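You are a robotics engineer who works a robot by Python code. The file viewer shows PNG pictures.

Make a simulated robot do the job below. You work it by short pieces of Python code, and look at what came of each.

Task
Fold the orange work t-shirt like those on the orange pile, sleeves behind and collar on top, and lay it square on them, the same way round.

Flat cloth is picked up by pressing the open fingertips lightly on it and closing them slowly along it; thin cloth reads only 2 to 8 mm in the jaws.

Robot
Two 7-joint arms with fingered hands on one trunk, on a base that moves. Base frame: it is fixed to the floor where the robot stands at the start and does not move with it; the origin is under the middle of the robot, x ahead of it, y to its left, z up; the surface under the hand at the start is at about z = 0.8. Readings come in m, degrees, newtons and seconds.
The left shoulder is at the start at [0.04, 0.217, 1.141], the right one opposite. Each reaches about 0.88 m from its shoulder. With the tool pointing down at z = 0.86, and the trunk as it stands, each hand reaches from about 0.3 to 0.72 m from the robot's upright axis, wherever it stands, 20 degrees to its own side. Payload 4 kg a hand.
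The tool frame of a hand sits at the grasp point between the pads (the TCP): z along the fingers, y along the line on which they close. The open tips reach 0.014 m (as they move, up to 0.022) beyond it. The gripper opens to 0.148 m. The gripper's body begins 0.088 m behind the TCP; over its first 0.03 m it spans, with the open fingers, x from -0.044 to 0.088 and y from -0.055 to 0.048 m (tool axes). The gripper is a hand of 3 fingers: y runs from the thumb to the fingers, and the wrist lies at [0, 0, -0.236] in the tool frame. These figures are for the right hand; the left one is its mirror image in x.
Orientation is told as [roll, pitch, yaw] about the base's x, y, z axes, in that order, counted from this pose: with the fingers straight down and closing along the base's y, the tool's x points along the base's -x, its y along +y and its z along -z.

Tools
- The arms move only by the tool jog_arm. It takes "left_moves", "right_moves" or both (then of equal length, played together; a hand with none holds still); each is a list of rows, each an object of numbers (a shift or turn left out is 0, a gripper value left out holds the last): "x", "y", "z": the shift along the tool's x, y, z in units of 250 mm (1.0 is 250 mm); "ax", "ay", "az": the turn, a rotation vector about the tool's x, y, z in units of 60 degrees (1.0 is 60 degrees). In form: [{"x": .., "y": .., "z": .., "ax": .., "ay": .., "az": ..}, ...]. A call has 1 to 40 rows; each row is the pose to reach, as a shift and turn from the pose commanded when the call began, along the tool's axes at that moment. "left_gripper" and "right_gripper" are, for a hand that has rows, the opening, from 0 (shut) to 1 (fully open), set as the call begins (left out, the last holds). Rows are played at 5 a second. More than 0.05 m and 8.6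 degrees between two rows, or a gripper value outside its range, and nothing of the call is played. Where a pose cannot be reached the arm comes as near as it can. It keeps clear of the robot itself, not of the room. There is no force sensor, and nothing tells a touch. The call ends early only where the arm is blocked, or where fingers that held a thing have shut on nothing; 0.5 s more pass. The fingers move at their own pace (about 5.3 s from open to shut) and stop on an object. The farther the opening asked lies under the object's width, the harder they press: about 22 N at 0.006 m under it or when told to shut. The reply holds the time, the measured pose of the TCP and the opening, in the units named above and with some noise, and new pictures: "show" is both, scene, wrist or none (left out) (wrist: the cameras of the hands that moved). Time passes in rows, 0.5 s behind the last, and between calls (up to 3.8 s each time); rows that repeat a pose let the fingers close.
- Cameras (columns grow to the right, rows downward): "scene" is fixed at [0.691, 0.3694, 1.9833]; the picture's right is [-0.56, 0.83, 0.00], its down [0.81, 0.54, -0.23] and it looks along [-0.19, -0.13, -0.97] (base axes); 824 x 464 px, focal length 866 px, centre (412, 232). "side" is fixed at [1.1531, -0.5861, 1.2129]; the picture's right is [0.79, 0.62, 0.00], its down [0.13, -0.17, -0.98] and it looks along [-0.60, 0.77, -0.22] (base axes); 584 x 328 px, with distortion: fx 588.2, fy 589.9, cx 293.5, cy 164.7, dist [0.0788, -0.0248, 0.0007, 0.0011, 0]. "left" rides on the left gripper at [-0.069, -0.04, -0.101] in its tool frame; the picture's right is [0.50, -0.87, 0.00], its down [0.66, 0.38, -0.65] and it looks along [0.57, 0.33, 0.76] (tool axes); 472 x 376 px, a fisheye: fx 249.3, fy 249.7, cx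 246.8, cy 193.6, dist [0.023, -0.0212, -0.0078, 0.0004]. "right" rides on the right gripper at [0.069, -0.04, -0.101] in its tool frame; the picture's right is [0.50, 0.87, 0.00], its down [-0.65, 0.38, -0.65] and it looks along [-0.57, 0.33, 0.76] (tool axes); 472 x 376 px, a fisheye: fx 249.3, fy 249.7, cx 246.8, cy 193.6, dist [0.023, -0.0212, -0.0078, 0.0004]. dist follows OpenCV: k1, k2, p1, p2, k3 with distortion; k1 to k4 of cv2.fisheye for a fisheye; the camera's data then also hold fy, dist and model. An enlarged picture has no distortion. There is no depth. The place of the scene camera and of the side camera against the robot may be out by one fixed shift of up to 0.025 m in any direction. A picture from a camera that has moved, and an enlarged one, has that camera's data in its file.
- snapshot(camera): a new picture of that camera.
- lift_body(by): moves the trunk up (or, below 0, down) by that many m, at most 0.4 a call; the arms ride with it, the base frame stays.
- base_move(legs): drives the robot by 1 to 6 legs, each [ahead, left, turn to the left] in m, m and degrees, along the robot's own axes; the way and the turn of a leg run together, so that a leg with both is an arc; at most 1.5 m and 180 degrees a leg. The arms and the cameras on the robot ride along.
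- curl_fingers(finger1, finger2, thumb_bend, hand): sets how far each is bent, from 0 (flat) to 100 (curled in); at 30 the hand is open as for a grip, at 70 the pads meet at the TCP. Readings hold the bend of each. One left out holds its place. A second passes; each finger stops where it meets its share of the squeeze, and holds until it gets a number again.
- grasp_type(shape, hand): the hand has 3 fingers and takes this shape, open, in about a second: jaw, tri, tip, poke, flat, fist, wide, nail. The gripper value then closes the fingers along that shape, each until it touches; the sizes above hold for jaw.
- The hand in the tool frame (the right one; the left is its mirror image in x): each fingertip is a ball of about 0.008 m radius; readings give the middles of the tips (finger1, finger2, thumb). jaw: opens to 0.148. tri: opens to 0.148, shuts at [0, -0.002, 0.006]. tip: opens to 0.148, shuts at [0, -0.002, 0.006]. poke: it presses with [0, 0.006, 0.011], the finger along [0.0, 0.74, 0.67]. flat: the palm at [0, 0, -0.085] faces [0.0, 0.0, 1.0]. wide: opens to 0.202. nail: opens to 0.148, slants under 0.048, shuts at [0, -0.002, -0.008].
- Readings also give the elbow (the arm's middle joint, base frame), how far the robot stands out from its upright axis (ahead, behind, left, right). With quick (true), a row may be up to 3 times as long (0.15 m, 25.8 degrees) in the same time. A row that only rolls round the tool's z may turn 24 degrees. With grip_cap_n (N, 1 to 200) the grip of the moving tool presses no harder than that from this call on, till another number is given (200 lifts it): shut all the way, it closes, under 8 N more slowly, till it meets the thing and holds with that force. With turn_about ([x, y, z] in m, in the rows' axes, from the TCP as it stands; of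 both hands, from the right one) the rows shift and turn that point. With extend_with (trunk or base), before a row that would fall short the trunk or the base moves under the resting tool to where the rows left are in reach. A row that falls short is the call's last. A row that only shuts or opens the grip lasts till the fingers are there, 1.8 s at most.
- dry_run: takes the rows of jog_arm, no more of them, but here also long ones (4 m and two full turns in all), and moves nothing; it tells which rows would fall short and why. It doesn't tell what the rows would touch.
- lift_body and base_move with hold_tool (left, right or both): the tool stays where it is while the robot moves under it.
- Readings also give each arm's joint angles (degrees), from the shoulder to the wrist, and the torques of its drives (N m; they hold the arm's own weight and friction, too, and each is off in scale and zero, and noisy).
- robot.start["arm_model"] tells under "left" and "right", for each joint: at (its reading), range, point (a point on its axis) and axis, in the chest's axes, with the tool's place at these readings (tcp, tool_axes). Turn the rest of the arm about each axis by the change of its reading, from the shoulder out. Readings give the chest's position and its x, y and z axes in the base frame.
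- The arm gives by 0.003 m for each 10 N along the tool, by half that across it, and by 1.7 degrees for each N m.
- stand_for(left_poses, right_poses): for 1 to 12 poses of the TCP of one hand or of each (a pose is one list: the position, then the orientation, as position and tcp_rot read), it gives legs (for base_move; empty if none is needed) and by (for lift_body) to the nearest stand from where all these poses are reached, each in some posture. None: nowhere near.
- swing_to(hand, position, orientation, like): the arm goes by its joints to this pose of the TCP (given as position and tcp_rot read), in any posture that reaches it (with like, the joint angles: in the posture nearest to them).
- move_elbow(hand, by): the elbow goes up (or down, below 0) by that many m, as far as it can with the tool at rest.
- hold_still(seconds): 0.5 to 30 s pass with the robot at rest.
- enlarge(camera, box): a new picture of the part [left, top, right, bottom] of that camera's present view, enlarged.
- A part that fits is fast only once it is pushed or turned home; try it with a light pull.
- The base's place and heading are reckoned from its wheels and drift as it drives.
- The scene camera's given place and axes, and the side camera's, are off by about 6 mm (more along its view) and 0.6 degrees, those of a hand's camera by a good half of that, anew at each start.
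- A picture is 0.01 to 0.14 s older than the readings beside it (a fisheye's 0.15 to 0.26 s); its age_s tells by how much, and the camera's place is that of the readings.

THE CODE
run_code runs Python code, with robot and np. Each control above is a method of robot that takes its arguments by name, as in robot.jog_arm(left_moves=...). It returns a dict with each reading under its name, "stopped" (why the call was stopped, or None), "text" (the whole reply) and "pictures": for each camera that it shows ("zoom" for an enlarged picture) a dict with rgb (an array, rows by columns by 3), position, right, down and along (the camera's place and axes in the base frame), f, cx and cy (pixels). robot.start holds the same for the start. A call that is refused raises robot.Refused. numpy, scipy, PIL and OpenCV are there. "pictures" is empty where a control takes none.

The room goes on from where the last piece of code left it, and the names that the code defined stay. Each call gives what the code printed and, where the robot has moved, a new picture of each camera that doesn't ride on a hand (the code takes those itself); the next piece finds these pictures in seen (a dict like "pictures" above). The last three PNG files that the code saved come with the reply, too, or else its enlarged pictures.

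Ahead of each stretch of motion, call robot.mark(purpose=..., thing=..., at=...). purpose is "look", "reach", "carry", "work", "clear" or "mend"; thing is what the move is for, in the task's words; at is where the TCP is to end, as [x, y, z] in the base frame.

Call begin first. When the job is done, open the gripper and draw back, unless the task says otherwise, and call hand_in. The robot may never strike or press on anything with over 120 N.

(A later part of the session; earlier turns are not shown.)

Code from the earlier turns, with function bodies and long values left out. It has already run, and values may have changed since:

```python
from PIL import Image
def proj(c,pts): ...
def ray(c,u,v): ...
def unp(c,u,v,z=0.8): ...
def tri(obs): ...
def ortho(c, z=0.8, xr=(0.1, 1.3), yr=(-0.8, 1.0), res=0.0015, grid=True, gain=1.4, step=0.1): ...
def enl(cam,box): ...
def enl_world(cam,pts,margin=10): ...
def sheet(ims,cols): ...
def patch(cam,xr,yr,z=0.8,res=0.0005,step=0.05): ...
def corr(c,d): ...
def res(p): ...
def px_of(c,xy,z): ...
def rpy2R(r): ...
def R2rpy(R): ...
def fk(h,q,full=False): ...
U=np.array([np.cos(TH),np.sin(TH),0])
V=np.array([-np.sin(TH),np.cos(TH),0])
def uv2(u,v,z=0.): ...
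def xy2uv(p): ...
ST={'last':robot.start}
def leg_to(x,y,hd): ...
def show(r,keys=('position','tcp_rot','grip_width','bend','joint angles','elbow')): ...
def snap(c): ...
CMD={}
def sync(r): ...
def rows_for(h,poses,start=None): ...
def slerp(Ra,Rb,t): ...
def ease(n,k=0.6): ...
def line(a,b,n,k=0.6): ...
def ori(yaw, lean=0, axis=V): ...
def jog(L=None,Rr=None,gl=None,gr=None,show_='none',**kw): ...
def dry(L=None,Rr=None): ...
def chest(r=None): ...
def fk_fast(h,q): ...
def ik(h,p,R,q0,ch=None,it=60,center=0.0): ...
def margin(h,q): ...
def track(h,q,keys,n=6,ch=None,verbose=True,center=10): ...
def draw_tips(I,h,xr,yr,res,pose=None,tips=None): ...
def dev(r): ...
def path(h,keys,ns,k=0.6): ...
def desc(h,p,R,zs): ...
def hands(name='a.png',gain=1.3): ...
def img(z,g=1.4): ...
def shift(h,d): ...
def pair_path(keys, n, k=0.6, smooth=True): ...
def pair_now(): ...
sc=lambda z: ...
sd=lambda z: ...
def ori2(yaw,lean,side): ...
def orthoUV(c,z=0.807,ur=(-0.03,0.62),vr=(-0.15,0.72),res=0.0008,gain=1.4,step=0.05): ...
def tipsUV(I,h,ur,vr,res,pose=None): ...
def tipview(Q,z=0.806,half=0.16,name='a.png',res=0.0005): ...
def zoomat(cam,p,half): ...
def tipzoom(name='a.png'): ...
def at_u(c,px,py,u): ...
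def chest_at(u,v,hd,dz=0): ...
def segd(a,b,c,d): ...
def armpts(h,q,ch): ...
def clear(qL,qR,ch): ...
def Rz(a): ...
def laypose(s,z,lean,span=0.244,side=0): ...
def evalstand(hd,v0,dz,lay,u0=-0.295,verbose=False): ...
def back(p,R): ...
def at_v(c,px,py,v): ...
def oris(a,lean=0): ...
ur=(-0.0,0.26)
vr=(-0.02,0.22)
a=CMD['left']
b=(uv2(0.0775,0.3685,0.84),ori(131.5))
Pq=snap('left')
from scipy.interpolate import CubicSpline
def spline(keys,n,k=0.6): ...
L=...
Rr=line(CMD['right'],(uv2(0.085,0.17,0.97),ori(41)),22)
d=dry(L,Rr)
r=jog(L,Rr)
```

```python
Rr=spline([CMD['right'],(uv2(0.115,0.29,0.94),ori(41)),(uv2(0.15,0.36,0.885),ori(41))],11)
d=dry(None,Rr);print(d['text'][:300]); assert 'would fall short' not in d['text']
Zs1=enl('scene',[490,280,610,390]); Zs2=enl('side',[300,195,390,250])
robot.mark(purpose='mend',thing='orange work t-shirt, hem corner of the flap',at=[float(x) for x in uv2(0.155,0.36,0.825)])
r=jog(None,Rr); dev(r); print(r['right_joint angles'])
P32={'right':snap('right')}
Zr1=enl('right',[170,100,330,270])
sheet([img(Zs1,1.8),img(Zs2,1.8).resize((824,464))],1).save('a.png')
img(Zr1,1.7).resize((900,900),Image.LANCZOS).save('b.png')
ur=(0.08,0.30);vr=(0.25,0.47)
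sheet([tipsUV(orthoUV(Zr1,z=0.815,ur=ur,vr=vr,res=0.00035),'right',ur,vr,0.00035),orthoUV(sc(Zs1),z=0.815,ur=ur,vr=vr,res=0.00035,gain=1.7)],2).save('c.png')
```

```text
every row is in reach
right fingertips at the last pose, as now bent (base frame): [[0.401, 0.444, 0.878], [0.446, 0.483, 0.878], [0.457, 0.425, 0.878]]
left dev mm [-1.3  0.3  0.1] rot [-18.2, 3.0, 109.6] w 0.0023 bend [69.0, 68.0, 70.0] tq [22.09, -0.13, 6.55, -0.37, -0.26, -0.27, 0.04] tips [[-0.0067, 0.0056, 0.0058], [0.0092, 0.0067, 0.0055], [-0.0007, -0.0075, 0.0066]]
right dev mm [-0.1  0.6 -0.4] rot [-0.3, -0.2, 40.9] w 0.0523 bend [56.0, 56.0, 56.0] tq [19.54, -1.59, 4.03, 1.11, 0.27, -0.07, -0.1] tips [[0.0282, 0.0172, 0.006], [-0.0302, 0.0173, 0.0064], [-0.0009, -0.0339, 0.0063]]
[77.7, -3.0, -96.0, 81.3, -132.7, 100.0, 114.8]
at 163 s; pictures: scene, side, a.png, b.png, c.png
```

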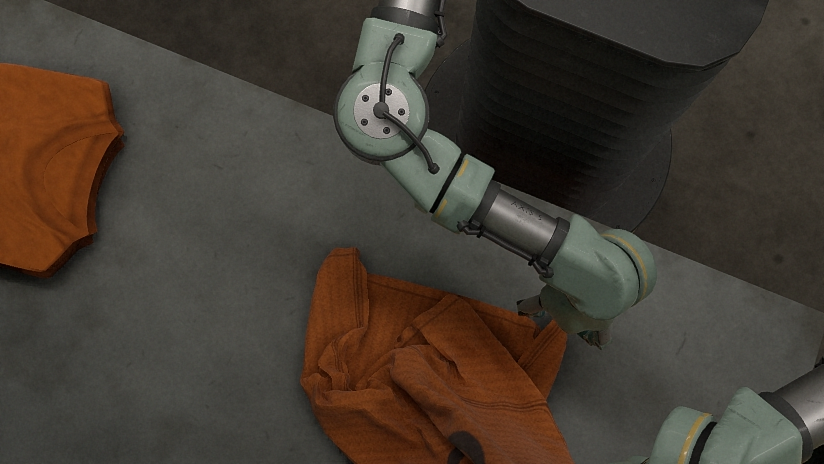

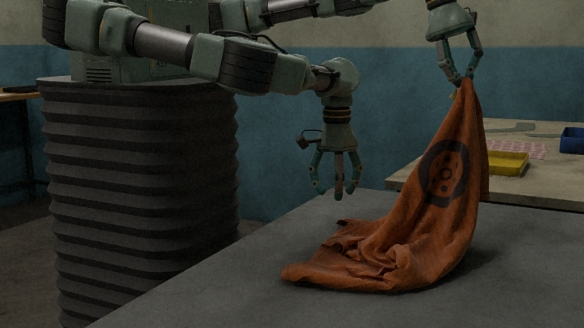

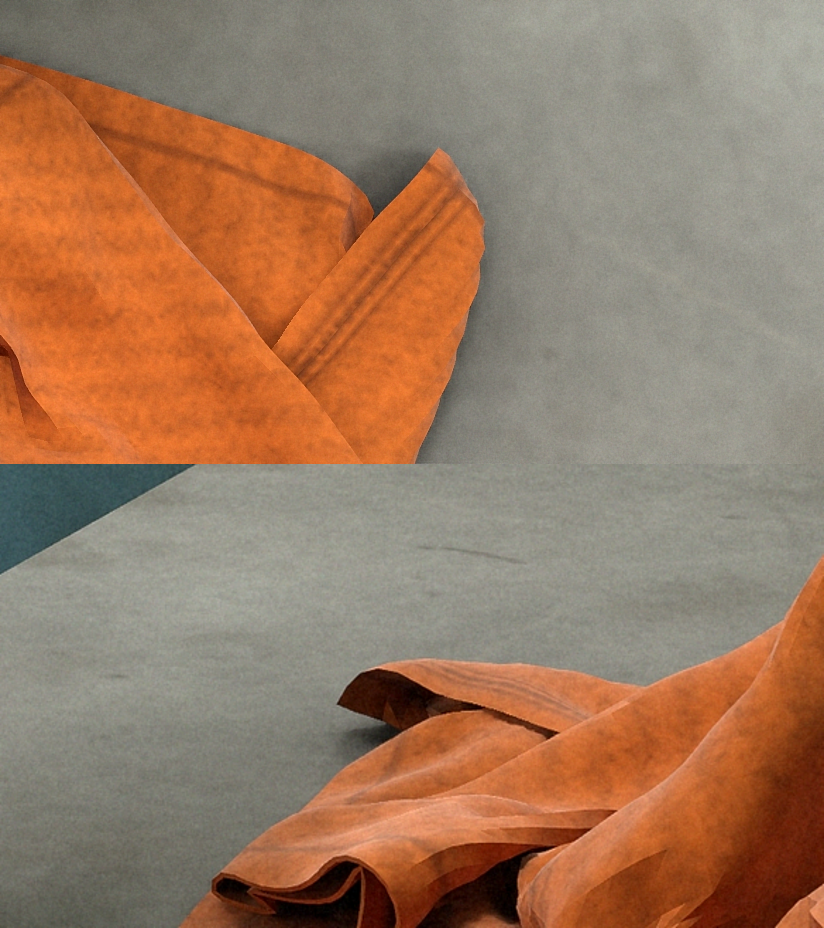

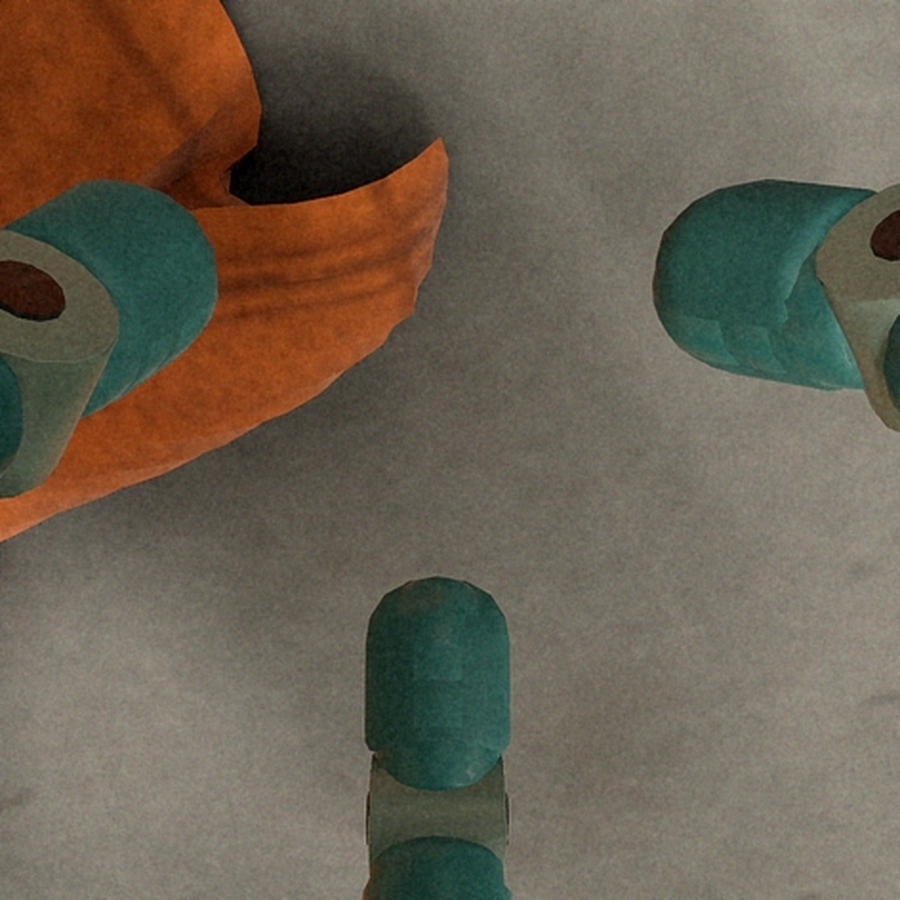

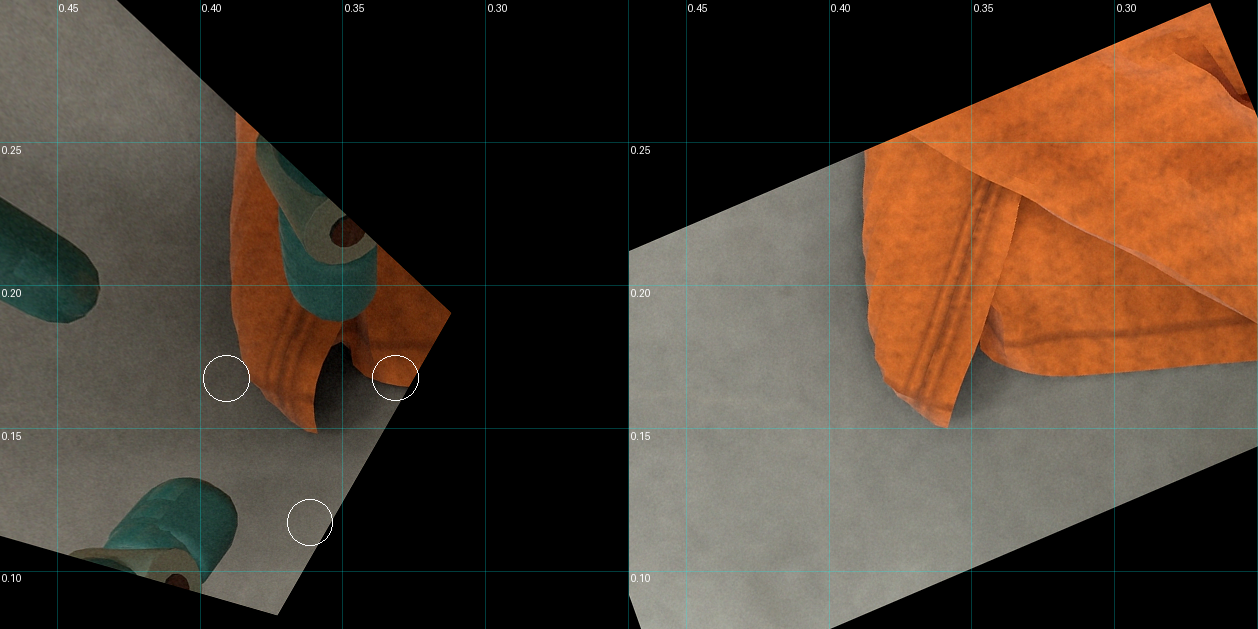

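```python
Rr=desc('right',uv2(0.150,0.3665),ori(33),[0.872,0.856,0.840,0.828,0.821,0.818])
r=jog(None,Rr,gr=0.26); dev(r)
Zr2=enl('right',[170,100,330,270])
dd=np.cos(np.radians(-8))*U+np.sin(np.radians(-8))*V
Rr=line(CMD['right'],shift('right',0.016*dd),6,0); Rr+=[Rr[-1]]*3
r=jog(None,Rr,gr=0.0); dev(r)
sheet([img(Zr2,1.7).resize((700,700),Image.LANCZOS),img(enl('right',[170,100,330,270]),1.7).resize((700,700),Image.LANCZOS)],2).save('a.png')
img(enl('side',[295,185,385,245]),1.8).resize((1168,656)).save('b.png')
```

```text
left dev mm [-1.3  0.2  0.2] rot [-18.2, 3.0, 109.6] w 0.0023 bend [69.0, 68.0, 70.0] tq [21.93, -0.48, 6.62, -0.86, -0.27, -0.22, 0.07] tips [[-0.0067, 0.0056, 0.0058], [0.0092, 0.0067, 0.0055], [-0.0007, -0.0075, 0.0066]]
right dev mm [ 0.9 -0.6 -0.8] rot [-0.3, 0.1, 33.3] w 0.0382 bend [60.0, 60.0, 60.0] tq [18.25, -3.83, 3.67, 1.14, 0.1, -0.06, 0.0] tips [[0.0227, 0.0123, 0.0059], [-0.0234, 0.014, 0.0064], [0.0006, -0.0267, 0.0054]]
left dev mm [-1.3  0.2  0.2] rot [-18.2, 3.0, 109.6] w 0.0023 bend [69.0, 68.0, 70.0] tq [22.11, -0.06, 6.67, -0.82, -0.31, -0.25, 0.02] tips [[-0.0067, 0.0056, 0.0058], [0.0092, 0.0067, 0.0055], [-0.0007, -0.0075, 0.0066]]
right dev mm [ 0.6 -0.7 -0.4] rot [-0.3, 0.0, 33.2] w 0.0 bend [69.0, 69.0, 70.0] tq [19.18, -3.14, 2.58, 1.34, 0.25, 0.05, -0.05] tips [[0.0074, 0.0062, 0.0069], [-0.0056, 0.0055, 0.0068], [-0.0001, -0.008, 0.0073]]
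at 167 s; pictures: scene, side, a.png, b.png
```

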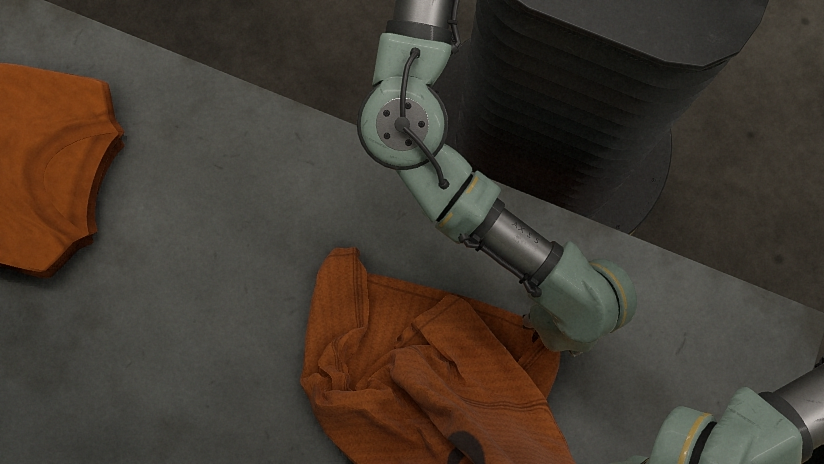

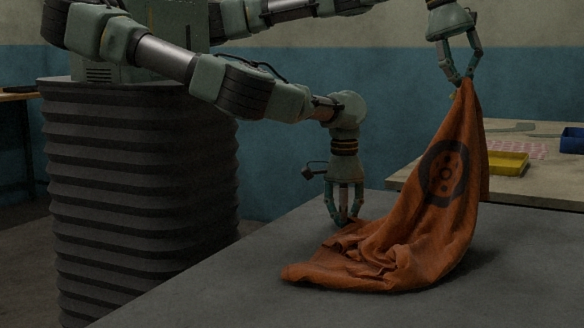

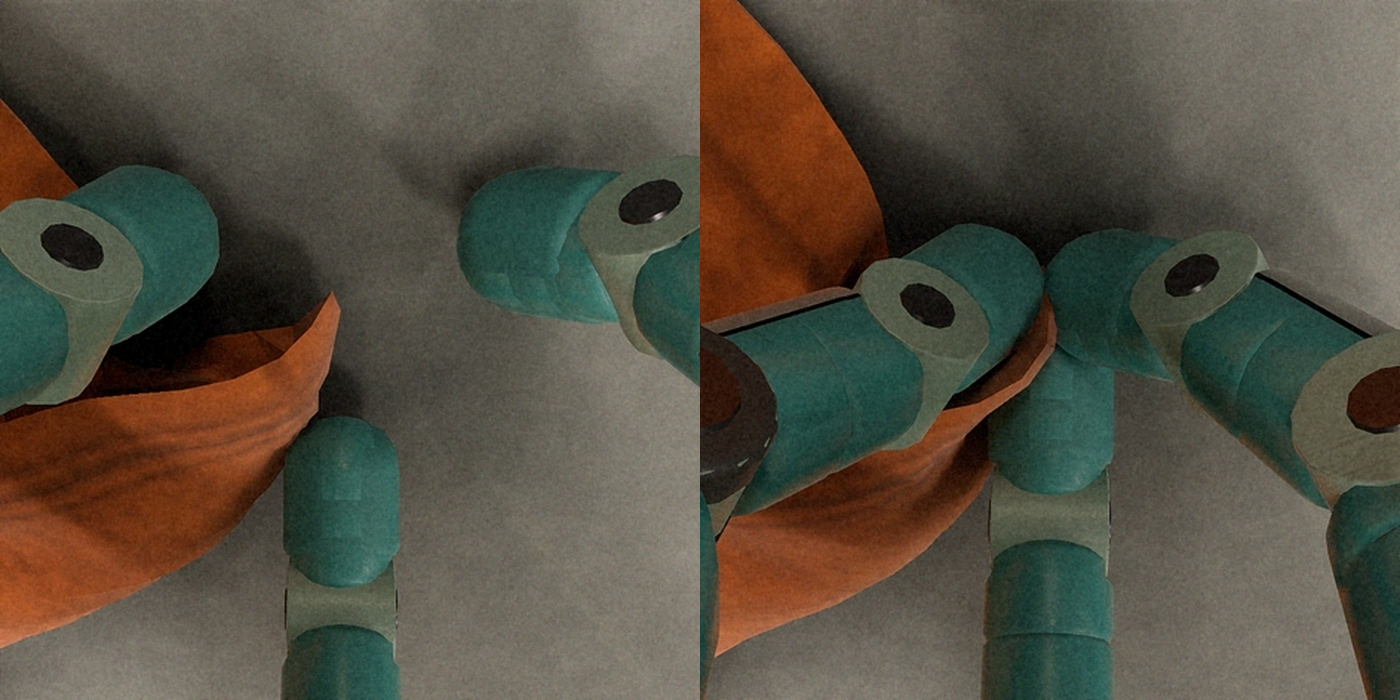

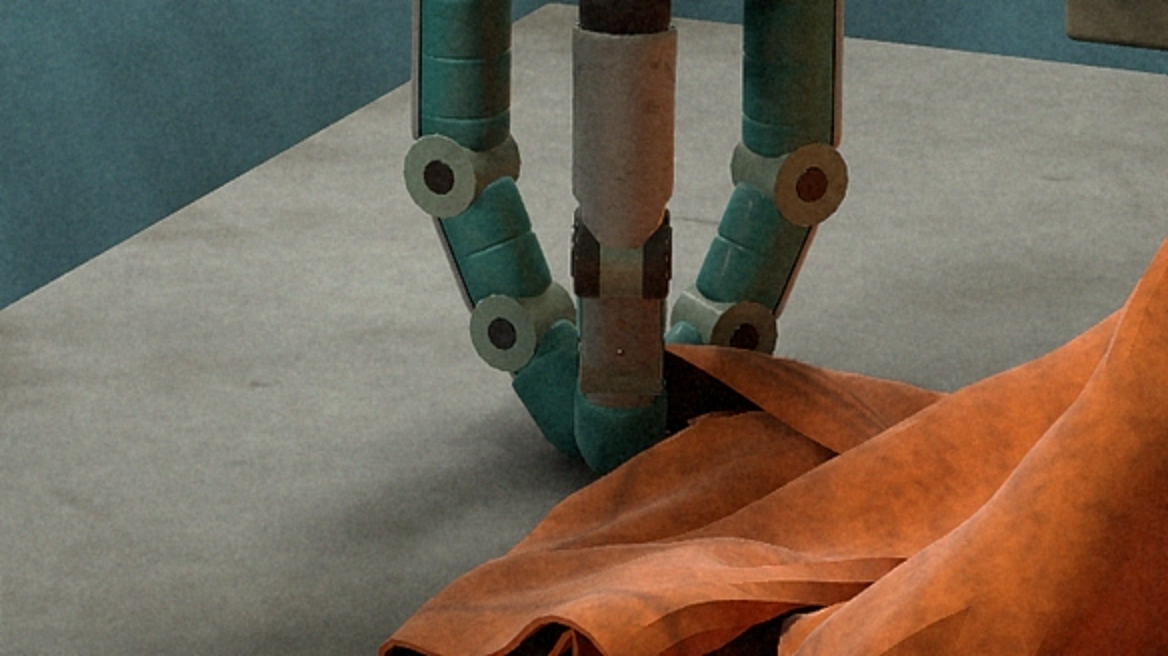

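```python
Rr=spline([CMD['right'],(uv2(0.168,0.352,0.868),ori(35)),(uv2(0.172,0.305,0.888),ori(40)),(uv2(0.178,0.262,0.862),ori(45)),(uv2(0.182,0.243,0.835),ori(47))],14,0.5)
robot.mark(purpose='mend',thing='orange work t-shirt, fold the flap back in at the hem',at=[float(x) for x in Rr[-1][0]])
r=jog(None,Rr); dev(r)
img(snap('right'),1.4).resize((944,752),Image.LANCZOS).save('a.png')
img(enl('side',[270,185,400,275]),1.8).resize((1168,656)).save('b.png')
ur=(0.08,0.36);vr=(0.02,0.46)
orthoUV(sc(enl('scene',[290,220,620,430])),z=0.815,ur=ur,vr=vr,res=0.0004,gain=1.7).save('c.png')
```

```text
left dev mm [-1.2 -0.2  0.2] rot [-18.2, 2.9, 109.6] w 0.0023 bend [69.0, 68.0, 70.0] tq [22.43, -0.55, 6.82, -0.45, -0.31, -0.25, 0.07] tips [[-0.0067, 0.0056, 0.0058], [0.0092, 0.0067, 0.0055], [-0.0007, -0.0075, 0.0066]]
right dev mm [ 0.4 -1.1 -0.1] rot [0.1, 0.1, 46.6] w 0.0 bend [70.0, 69.0, 70.0] tq [19.36, -0.05, 3.48, 1.15, 0.01, -0.03, 0.06] tips [[0.0074, 0.0062, 0.0069], [-0.0063, 0.0077, 0.0071], [-0.0001, -0.008, 0.0073]]
at 172 s; pictures: scene, side, a.png, b.png, c.png
```

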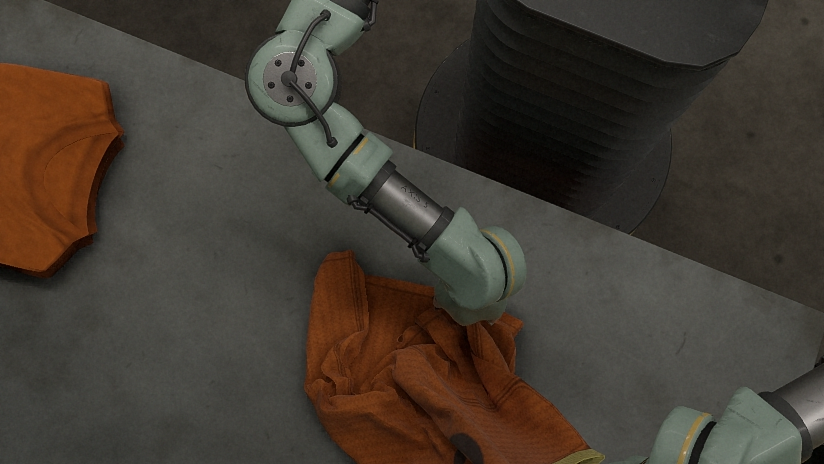

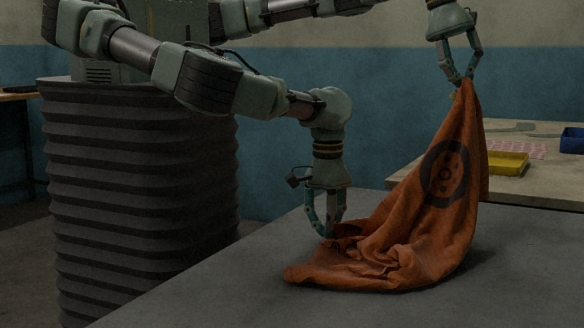

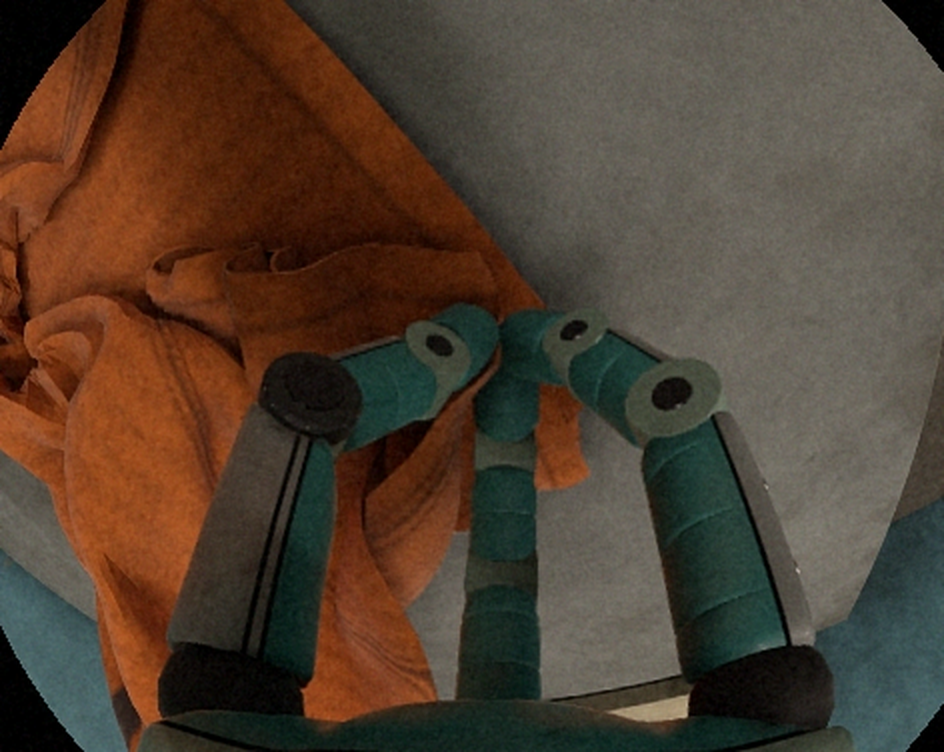

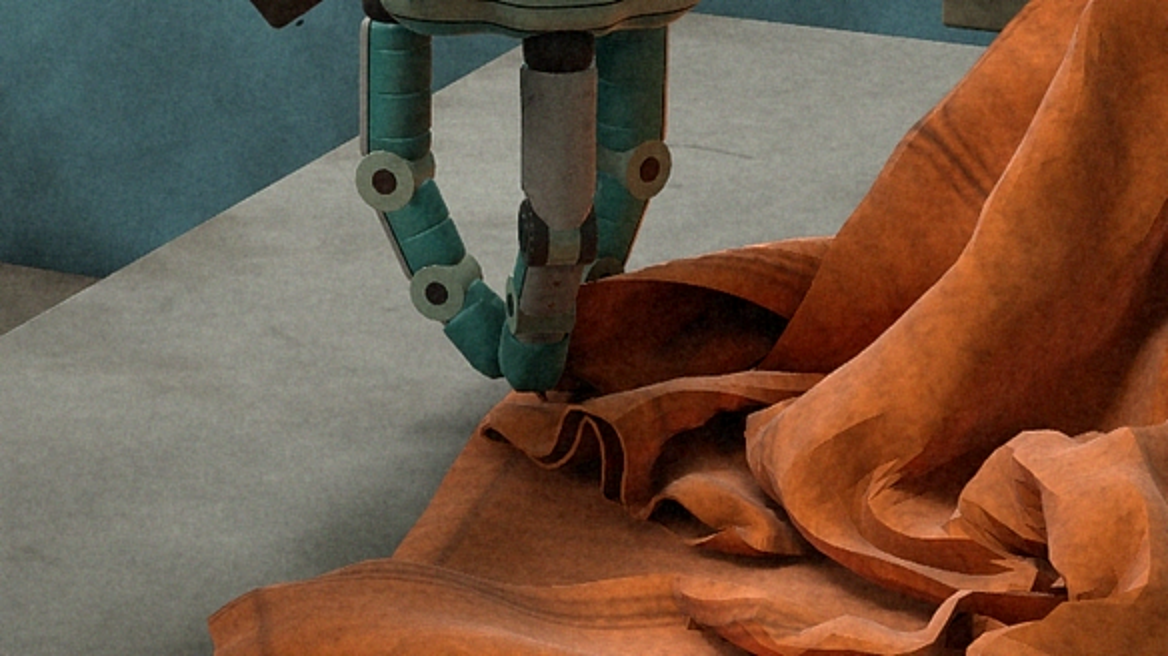

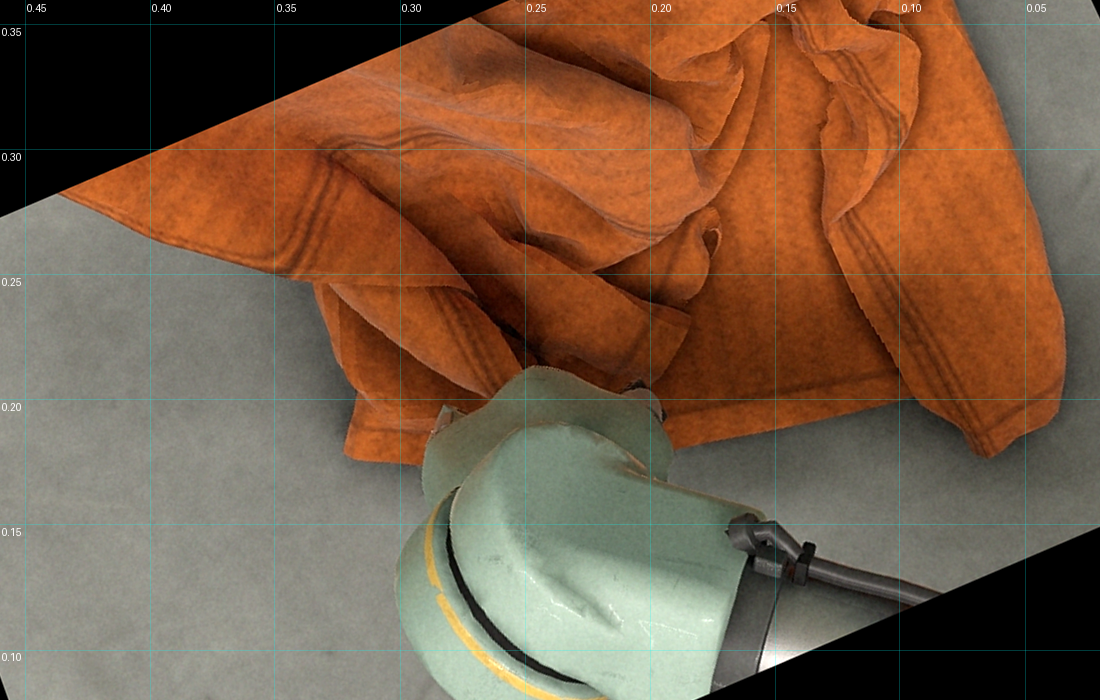

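```python
a=CMD['right']
k1=(a[0]+np.array([0,0,0.008])-0.008*U,a[1])
Rr=line(a,k1,5,0.0)+spline([k1,(uv2(0.165,0.262,0.875),ori(46)),(uv2(0.178,0.313,0.872),ori(45))],7,0.4)
robot.mark(purpose='mend',thing='orange work t-shirt, take the fold line at the hem',at=[float(x) for x in uv2(0.18,0.313,0.816)])
r=jog(None,Rr,gr=0.35); dev(r)
Zr1=enl('right',[110,60,330,280])
img(Zr1,1.7).resize((900,900),Image.LANCZOS).save('a.png')
img(enl('side',[270,185,400,275]),1.8).resize((1168,656)).save('b.png')
ur=(0.10,0.32);vr=(0.14,0.40)
sheet([tipsUV(orthoUV(Zr1,z=0.812,ur=ur,vr=vr,res=0.0004),'right',ur,vr,0.0004),orthoUV(sc(enl('scene',[400,250,580,400])),z=0.812,ur=ur,vr=vr,res=0.0004,gain=1.7)],2).save('c.png')
```

```text
left dev mm [-1.2 -0.1  0.3] rot [-18.2, 3.0, 109.6] w 0.0023 bend [69.0, 68.0, 70.0] tq [21.92, 0.08, 6.7, -0.77, -0.27, -0.27, 0.04] tips [[-0.0067, 0.0056, 0.0058], [0.0092, 0.0067, 0.0055], [-0.0007, -0.0075, 0.0066]]
right dev mm [ 0.1 -0.6 -0.7] rot [0.0, 0.0, 44.9] w 0.0538 bend [56.0, 56.0, 55.0] tq [19.74, -1.31, 3.92, 0.28, 0.1, -0.16, -0.06] tips [[0.0289, 0.016, 0.0062], [-0.0299, 0.017, 0.0058], [-0.0002, -0.0333, 0.0059]]
at 175 s; pictures: scene, side, a.png, b.png, c.png
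```

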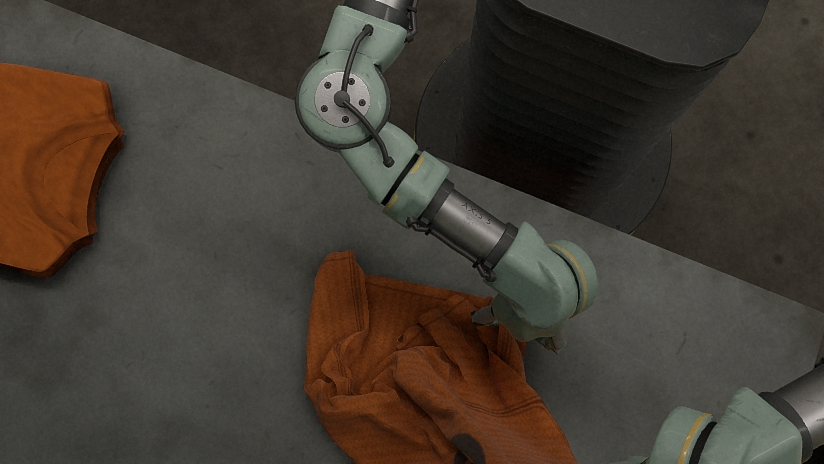

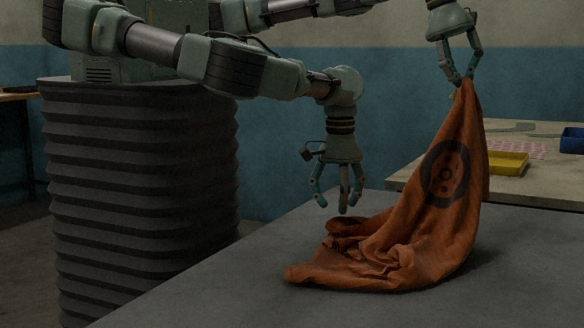

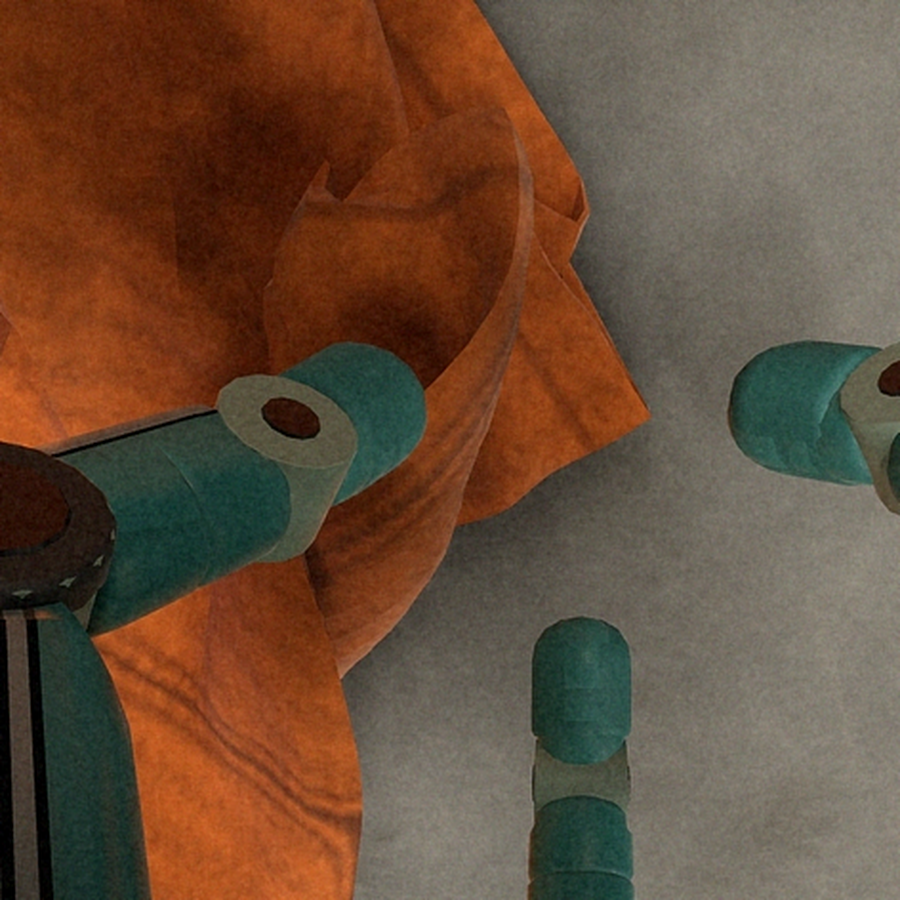

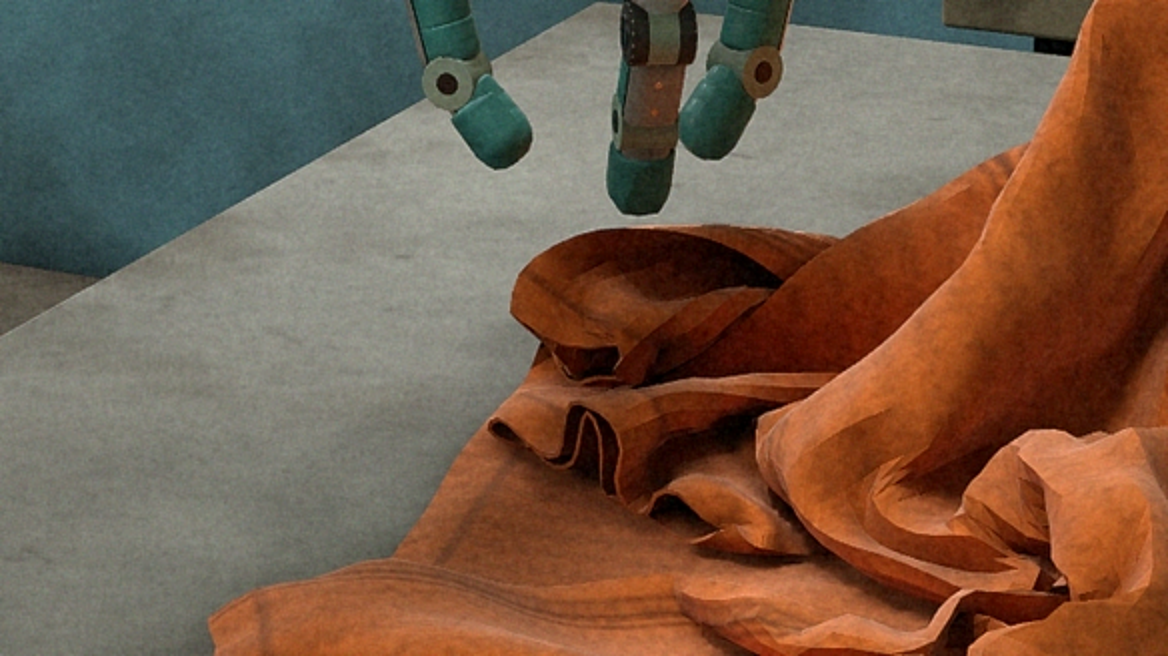

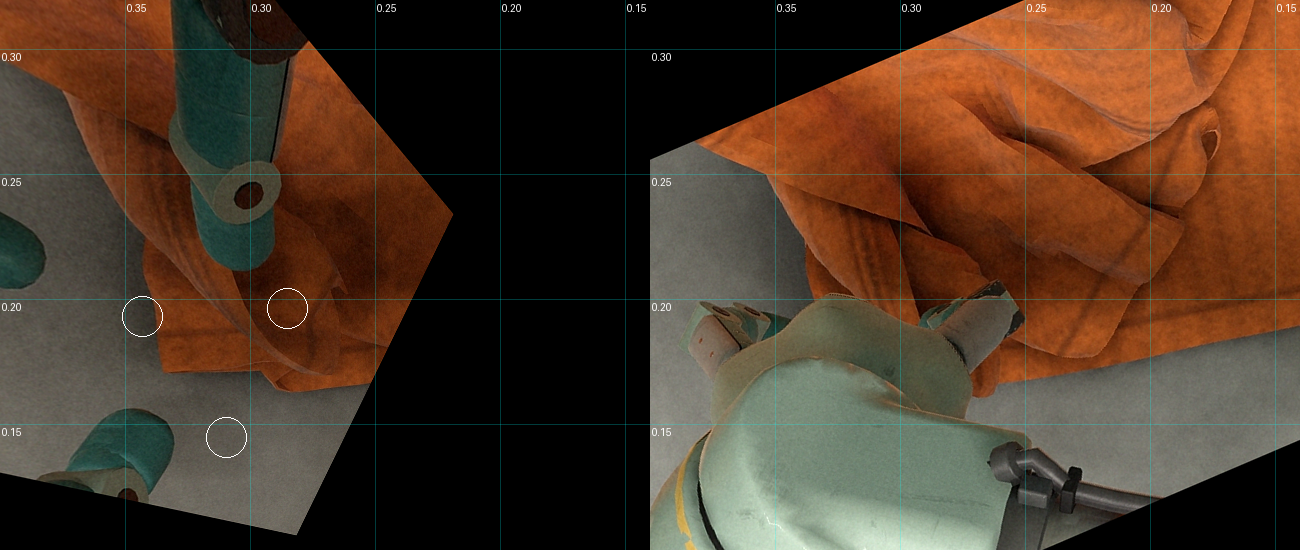

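```python
import inspect
show(ST['last'])
```

```text
stopped None clock 175.0 base [0.0119, 0.2657, 11.1] chest [0.0157, 0.2663, 1.242]
left position=[0.653, 0.5753, 1.1253] tcp_rot=[-18.2, 3.0, 109.6] grip_width=0.0023 bend=[69.0, 68.0, 70.0] joint angles=[101.1, 24.0, -90.8, 63.4, -125.5, 100.7, 17.9] elbow=[0.322, 0.668, 1.308]
right position=[0.4705, 0.4097, 0.8713] tcp_rot=[0.0, 0.0, 44.9] grip_width=0.0538 bend=[56.0, 56.0, 55.0] joint angles=[77.5, 3.3, -97.0, 81.5, -130.8, 96.7, 106.4] elbow=[0.441, 0.1349, 1.159]
at 175 s; pictures: none, as the robot has not moved
```

```python
Q={c:snap(c) for c in ('left','right')}
A=tipsUV(orthoUV(Q['right'],z=0.806,ur=(0.05,0.33),vr=(0.17,0.45),res=0.0004),'right',(0.05,0.33),(0.17,0.45),0.0004)
A.save('a.png')
sheet([img(snap('scene'),1.2),img(snap('side'),1.2).resize((824,463))],1).save('b.png')
sheet([img(Q['right'],1.3).resize((944,752),Image.LANCZOS)],1).save('c.png')
```

```text
at 175 s; pictures: a.png, b.png, c.png
```

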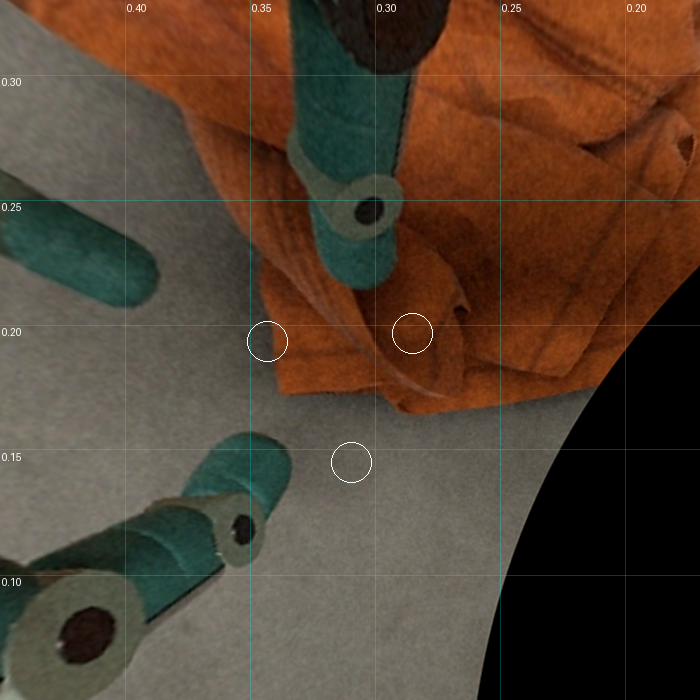

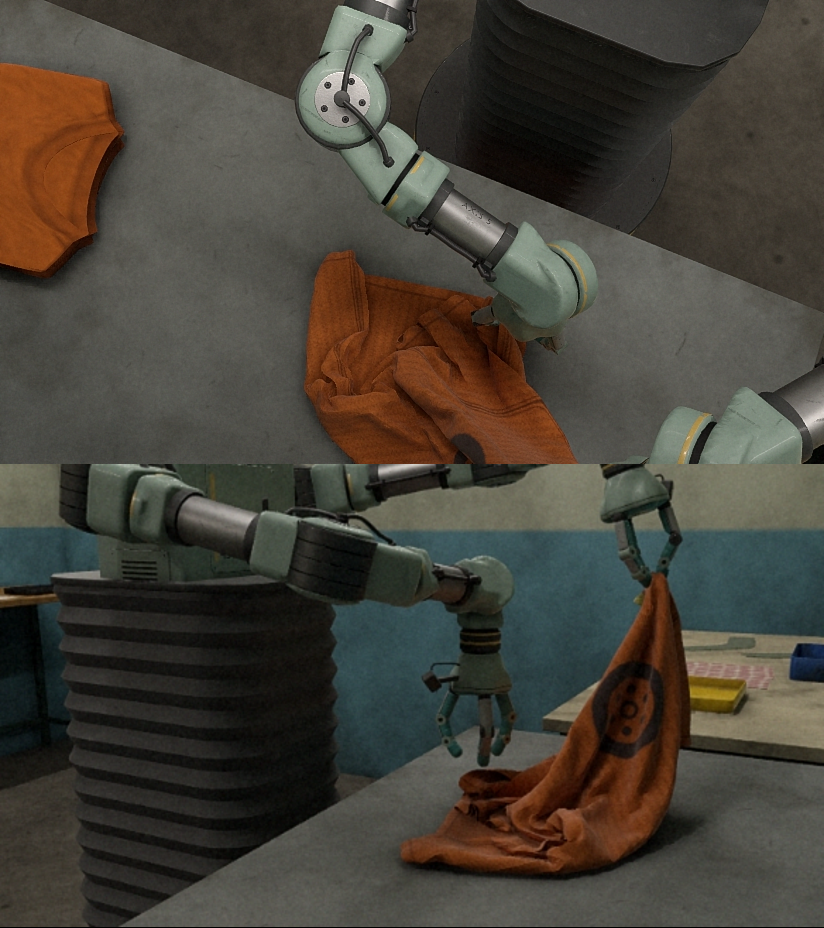

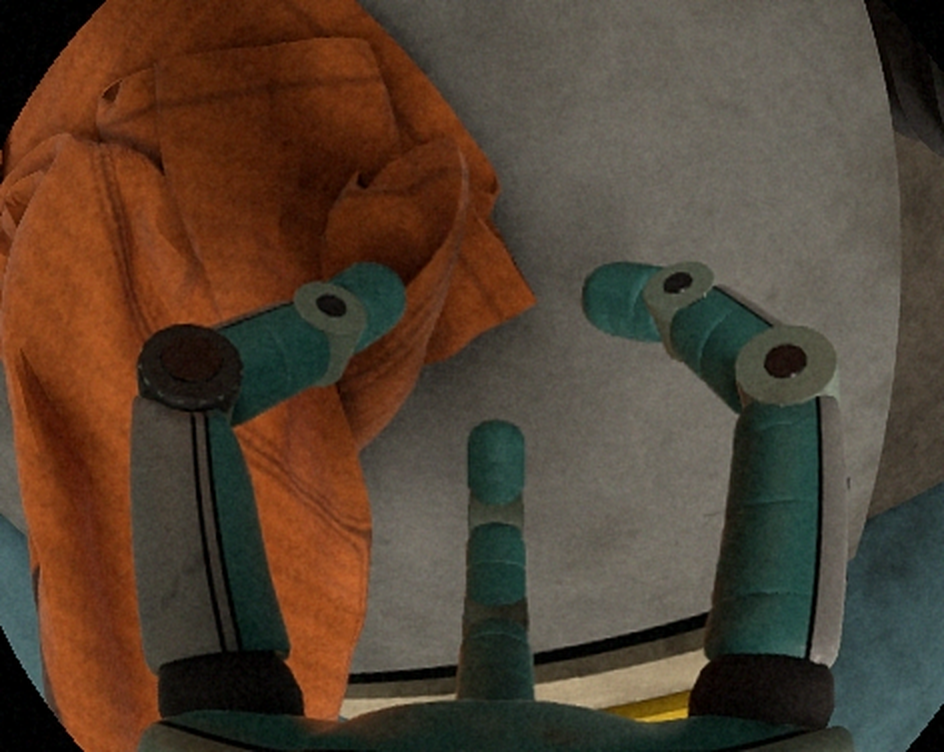

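```python
print(xy2uv(Q['right']['position']),Q['right']['position'])
z=enl('right',[130,50,330,240])
img(z,1.8).save('a.png')
z2=enl('side',[270,190,430,300]); img(z2,1.8).save('b.png')
z3=enl('left',[100,40,400,300]); img(z3,1.6).save('c.png')
print(xy2uv(Q['left']['position']),Q['left']['position'])
```

```text
[0.14348703 0.24107781] [0.4502 0.3331 0.9718]
[0.3832924  0.51464702] [0.6334 0.6474 1.2289]
at 175 s; pictures: a.png, b.png, c.png
```

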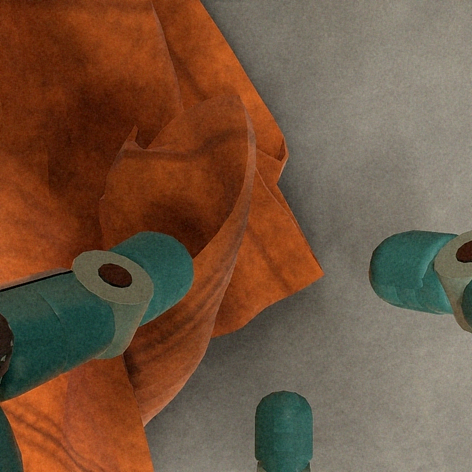

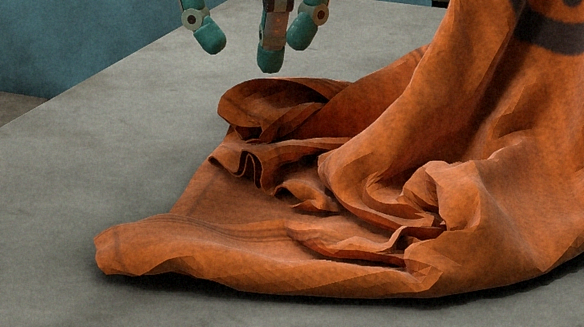

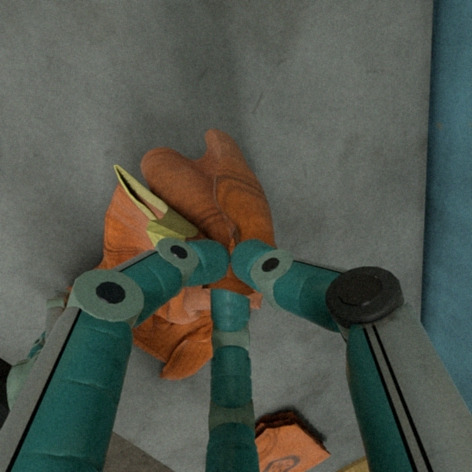

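```python
z3=enl('left',[160,125,260,225]); A=img(z3,1.6).resize((700,700),Image.LANCZOS)
z2=enl('side',[425,60,505,140]); B=img(z2,1.8); B=B.resize((700,int(700*B.height/B.width)),Image.LANCZOS)
sheet([A,B],2).save('a.png')
print(robot.start.get('text','')[:3000])
```

```text
clock: 0.0
left_position: [0.3605, 0.3511, 1.0316]
left_tcp_rot: [-0.1, 0.0, 0.3]
left_grip_width: 0.1478
left_shape: jaw
left_bend: [30.0, 30.0, 30.0]
left_fingertips: [[-0.0709, 0.0417, 0.0062], [0.0709, 0.0407, 0.0057], [0.0001, -0.0816, 0.006]]
left_joint angles: [-17.3, 128.5, 17.7, 123.0, -82.6, 80.6, -73.6]
left_joint torques: [10.07, 9.98, 5.94, -2.77, -0.01, 0.01, 0.08]
left_elbow: [0.137, 0.497, 1.3569]
right_position: [0.4519, 0.0219, 1.0975]
right_tcp_rot: [0.0, 0.1, 0.0]
right_grip_width: 0.1478
right_shape: jaw
right_bend: [30.0, 30.0, 30.0]
right_fingertips: [[0.0705, 0.0416, 0.0057], [-0.0717, 0.0406, 0.0056], [0.0002, -0.0814, 0.006]]
right_joint angles: [111.8, 8.9, -85.1, 87.1, -111.2, 122.8, 128.2]
right_joint torques: [19.26, 2.16, 3.91, -2.1, 0.13, 0.01, -0.05]
right_elbow: [0.378, -0.244, 1.279]
trunk travel left (down, up): [-0.311, 0.194]
robot x, y, heading: [-0.0014, 0.0016, -0.0]
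stands out: [0.54, 0.28, 0.58, 0.3]
chest position: [0.0023, 0.001, 1.1415]
chest axes: [[1.0, 0.0, -0.0019], [0.0, 1.0, -0.0008], [0.0019, 0.0008, 1.0]]
at 175 s; pictures: a.png
```

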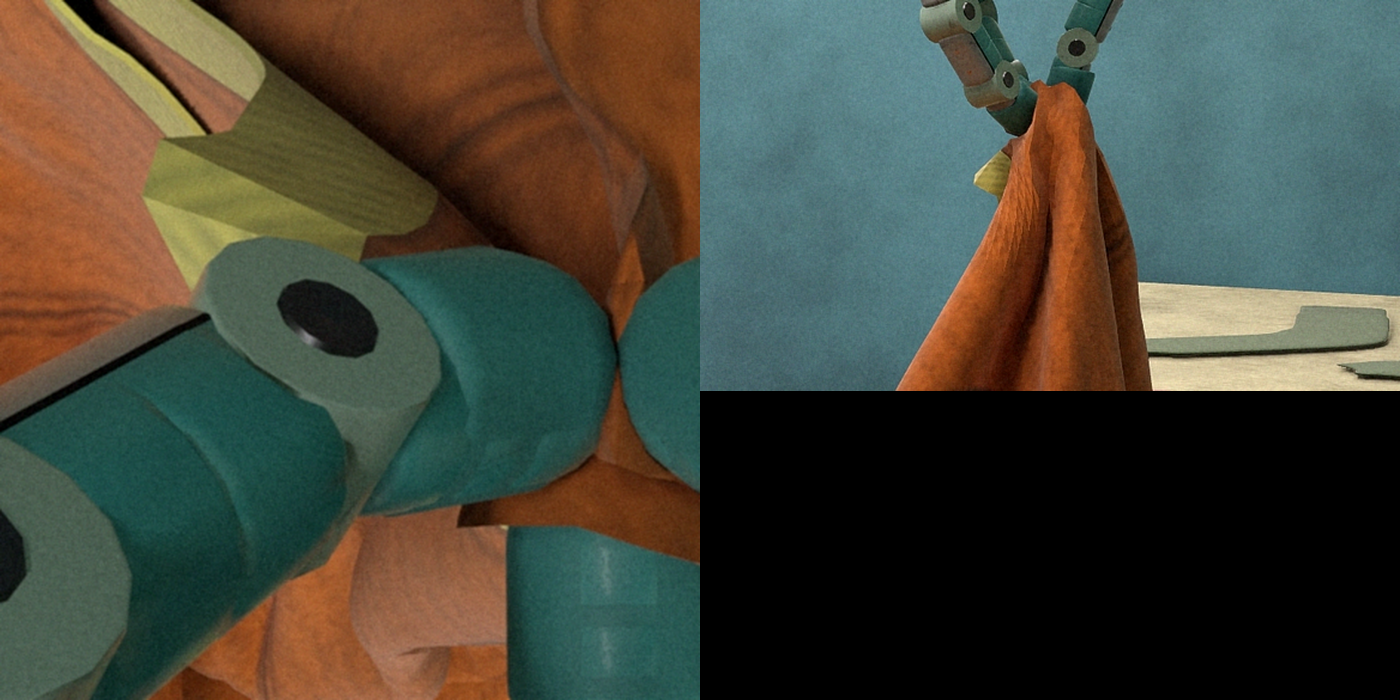

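```python
robot.mark(purpose='reach',thing='hem corner of the t-shirt side fold',at=list(uv2(0.180,0.325,0.8155)))
R=ori(45)
P=spline([CMD['right'],(uv2(0.177,0.335,0.862),R),(uv2(0.178,0.340,0.845),R),(uv2(0.179,0.334,0.830),R)],5,0.3)
r=jog(None,P,gr=0.30); dev(r)
Qr=snap('right')
A=tipsUV(orthoUV(Qr,z=0.808,ur=(0.10,0.28),vr=(0.24,0.42),res=0.00026,gain=1.8),'right',(0.10,0.28),(0.24,0.42),0.00026)
B=img(enl('right',[170,90,320,240]),1.8).resize((692,692),Image.LANCZOS)
sheet([A,B],2).save('a.png')
```

```text
left dev mm [-1.2  0.1  0.2] rot [-18.2, 3.0, 109.6] w 0.0023 bend [69.0, 68.0, 70.0] tq [22.03, -0.59, 6.53, -0.59, -0.3, -0.29, 0.08] tips [[-0.0067, 0.0056, 0.0058], [0.0092, 0.0067, 0.0055], [-0.0007, -0.0075, 0.0066]]
right dev mm [ 0.5 -0.7 -1.2] rot [0.0, 0.0, 44.9] w 0.0441 bend [59.0, 58.0, 58.0] tq [19.92, -1.96, 3.38, 0.69, 0.05, -0.15, -0.04] tips [[0.0255, 0.0154, 0.0062], [-0.026, 0.0152, 0.0059], [0.0, -0.0306, 0.0056]]
at 177 s; pictures: scene, side, a.png
```

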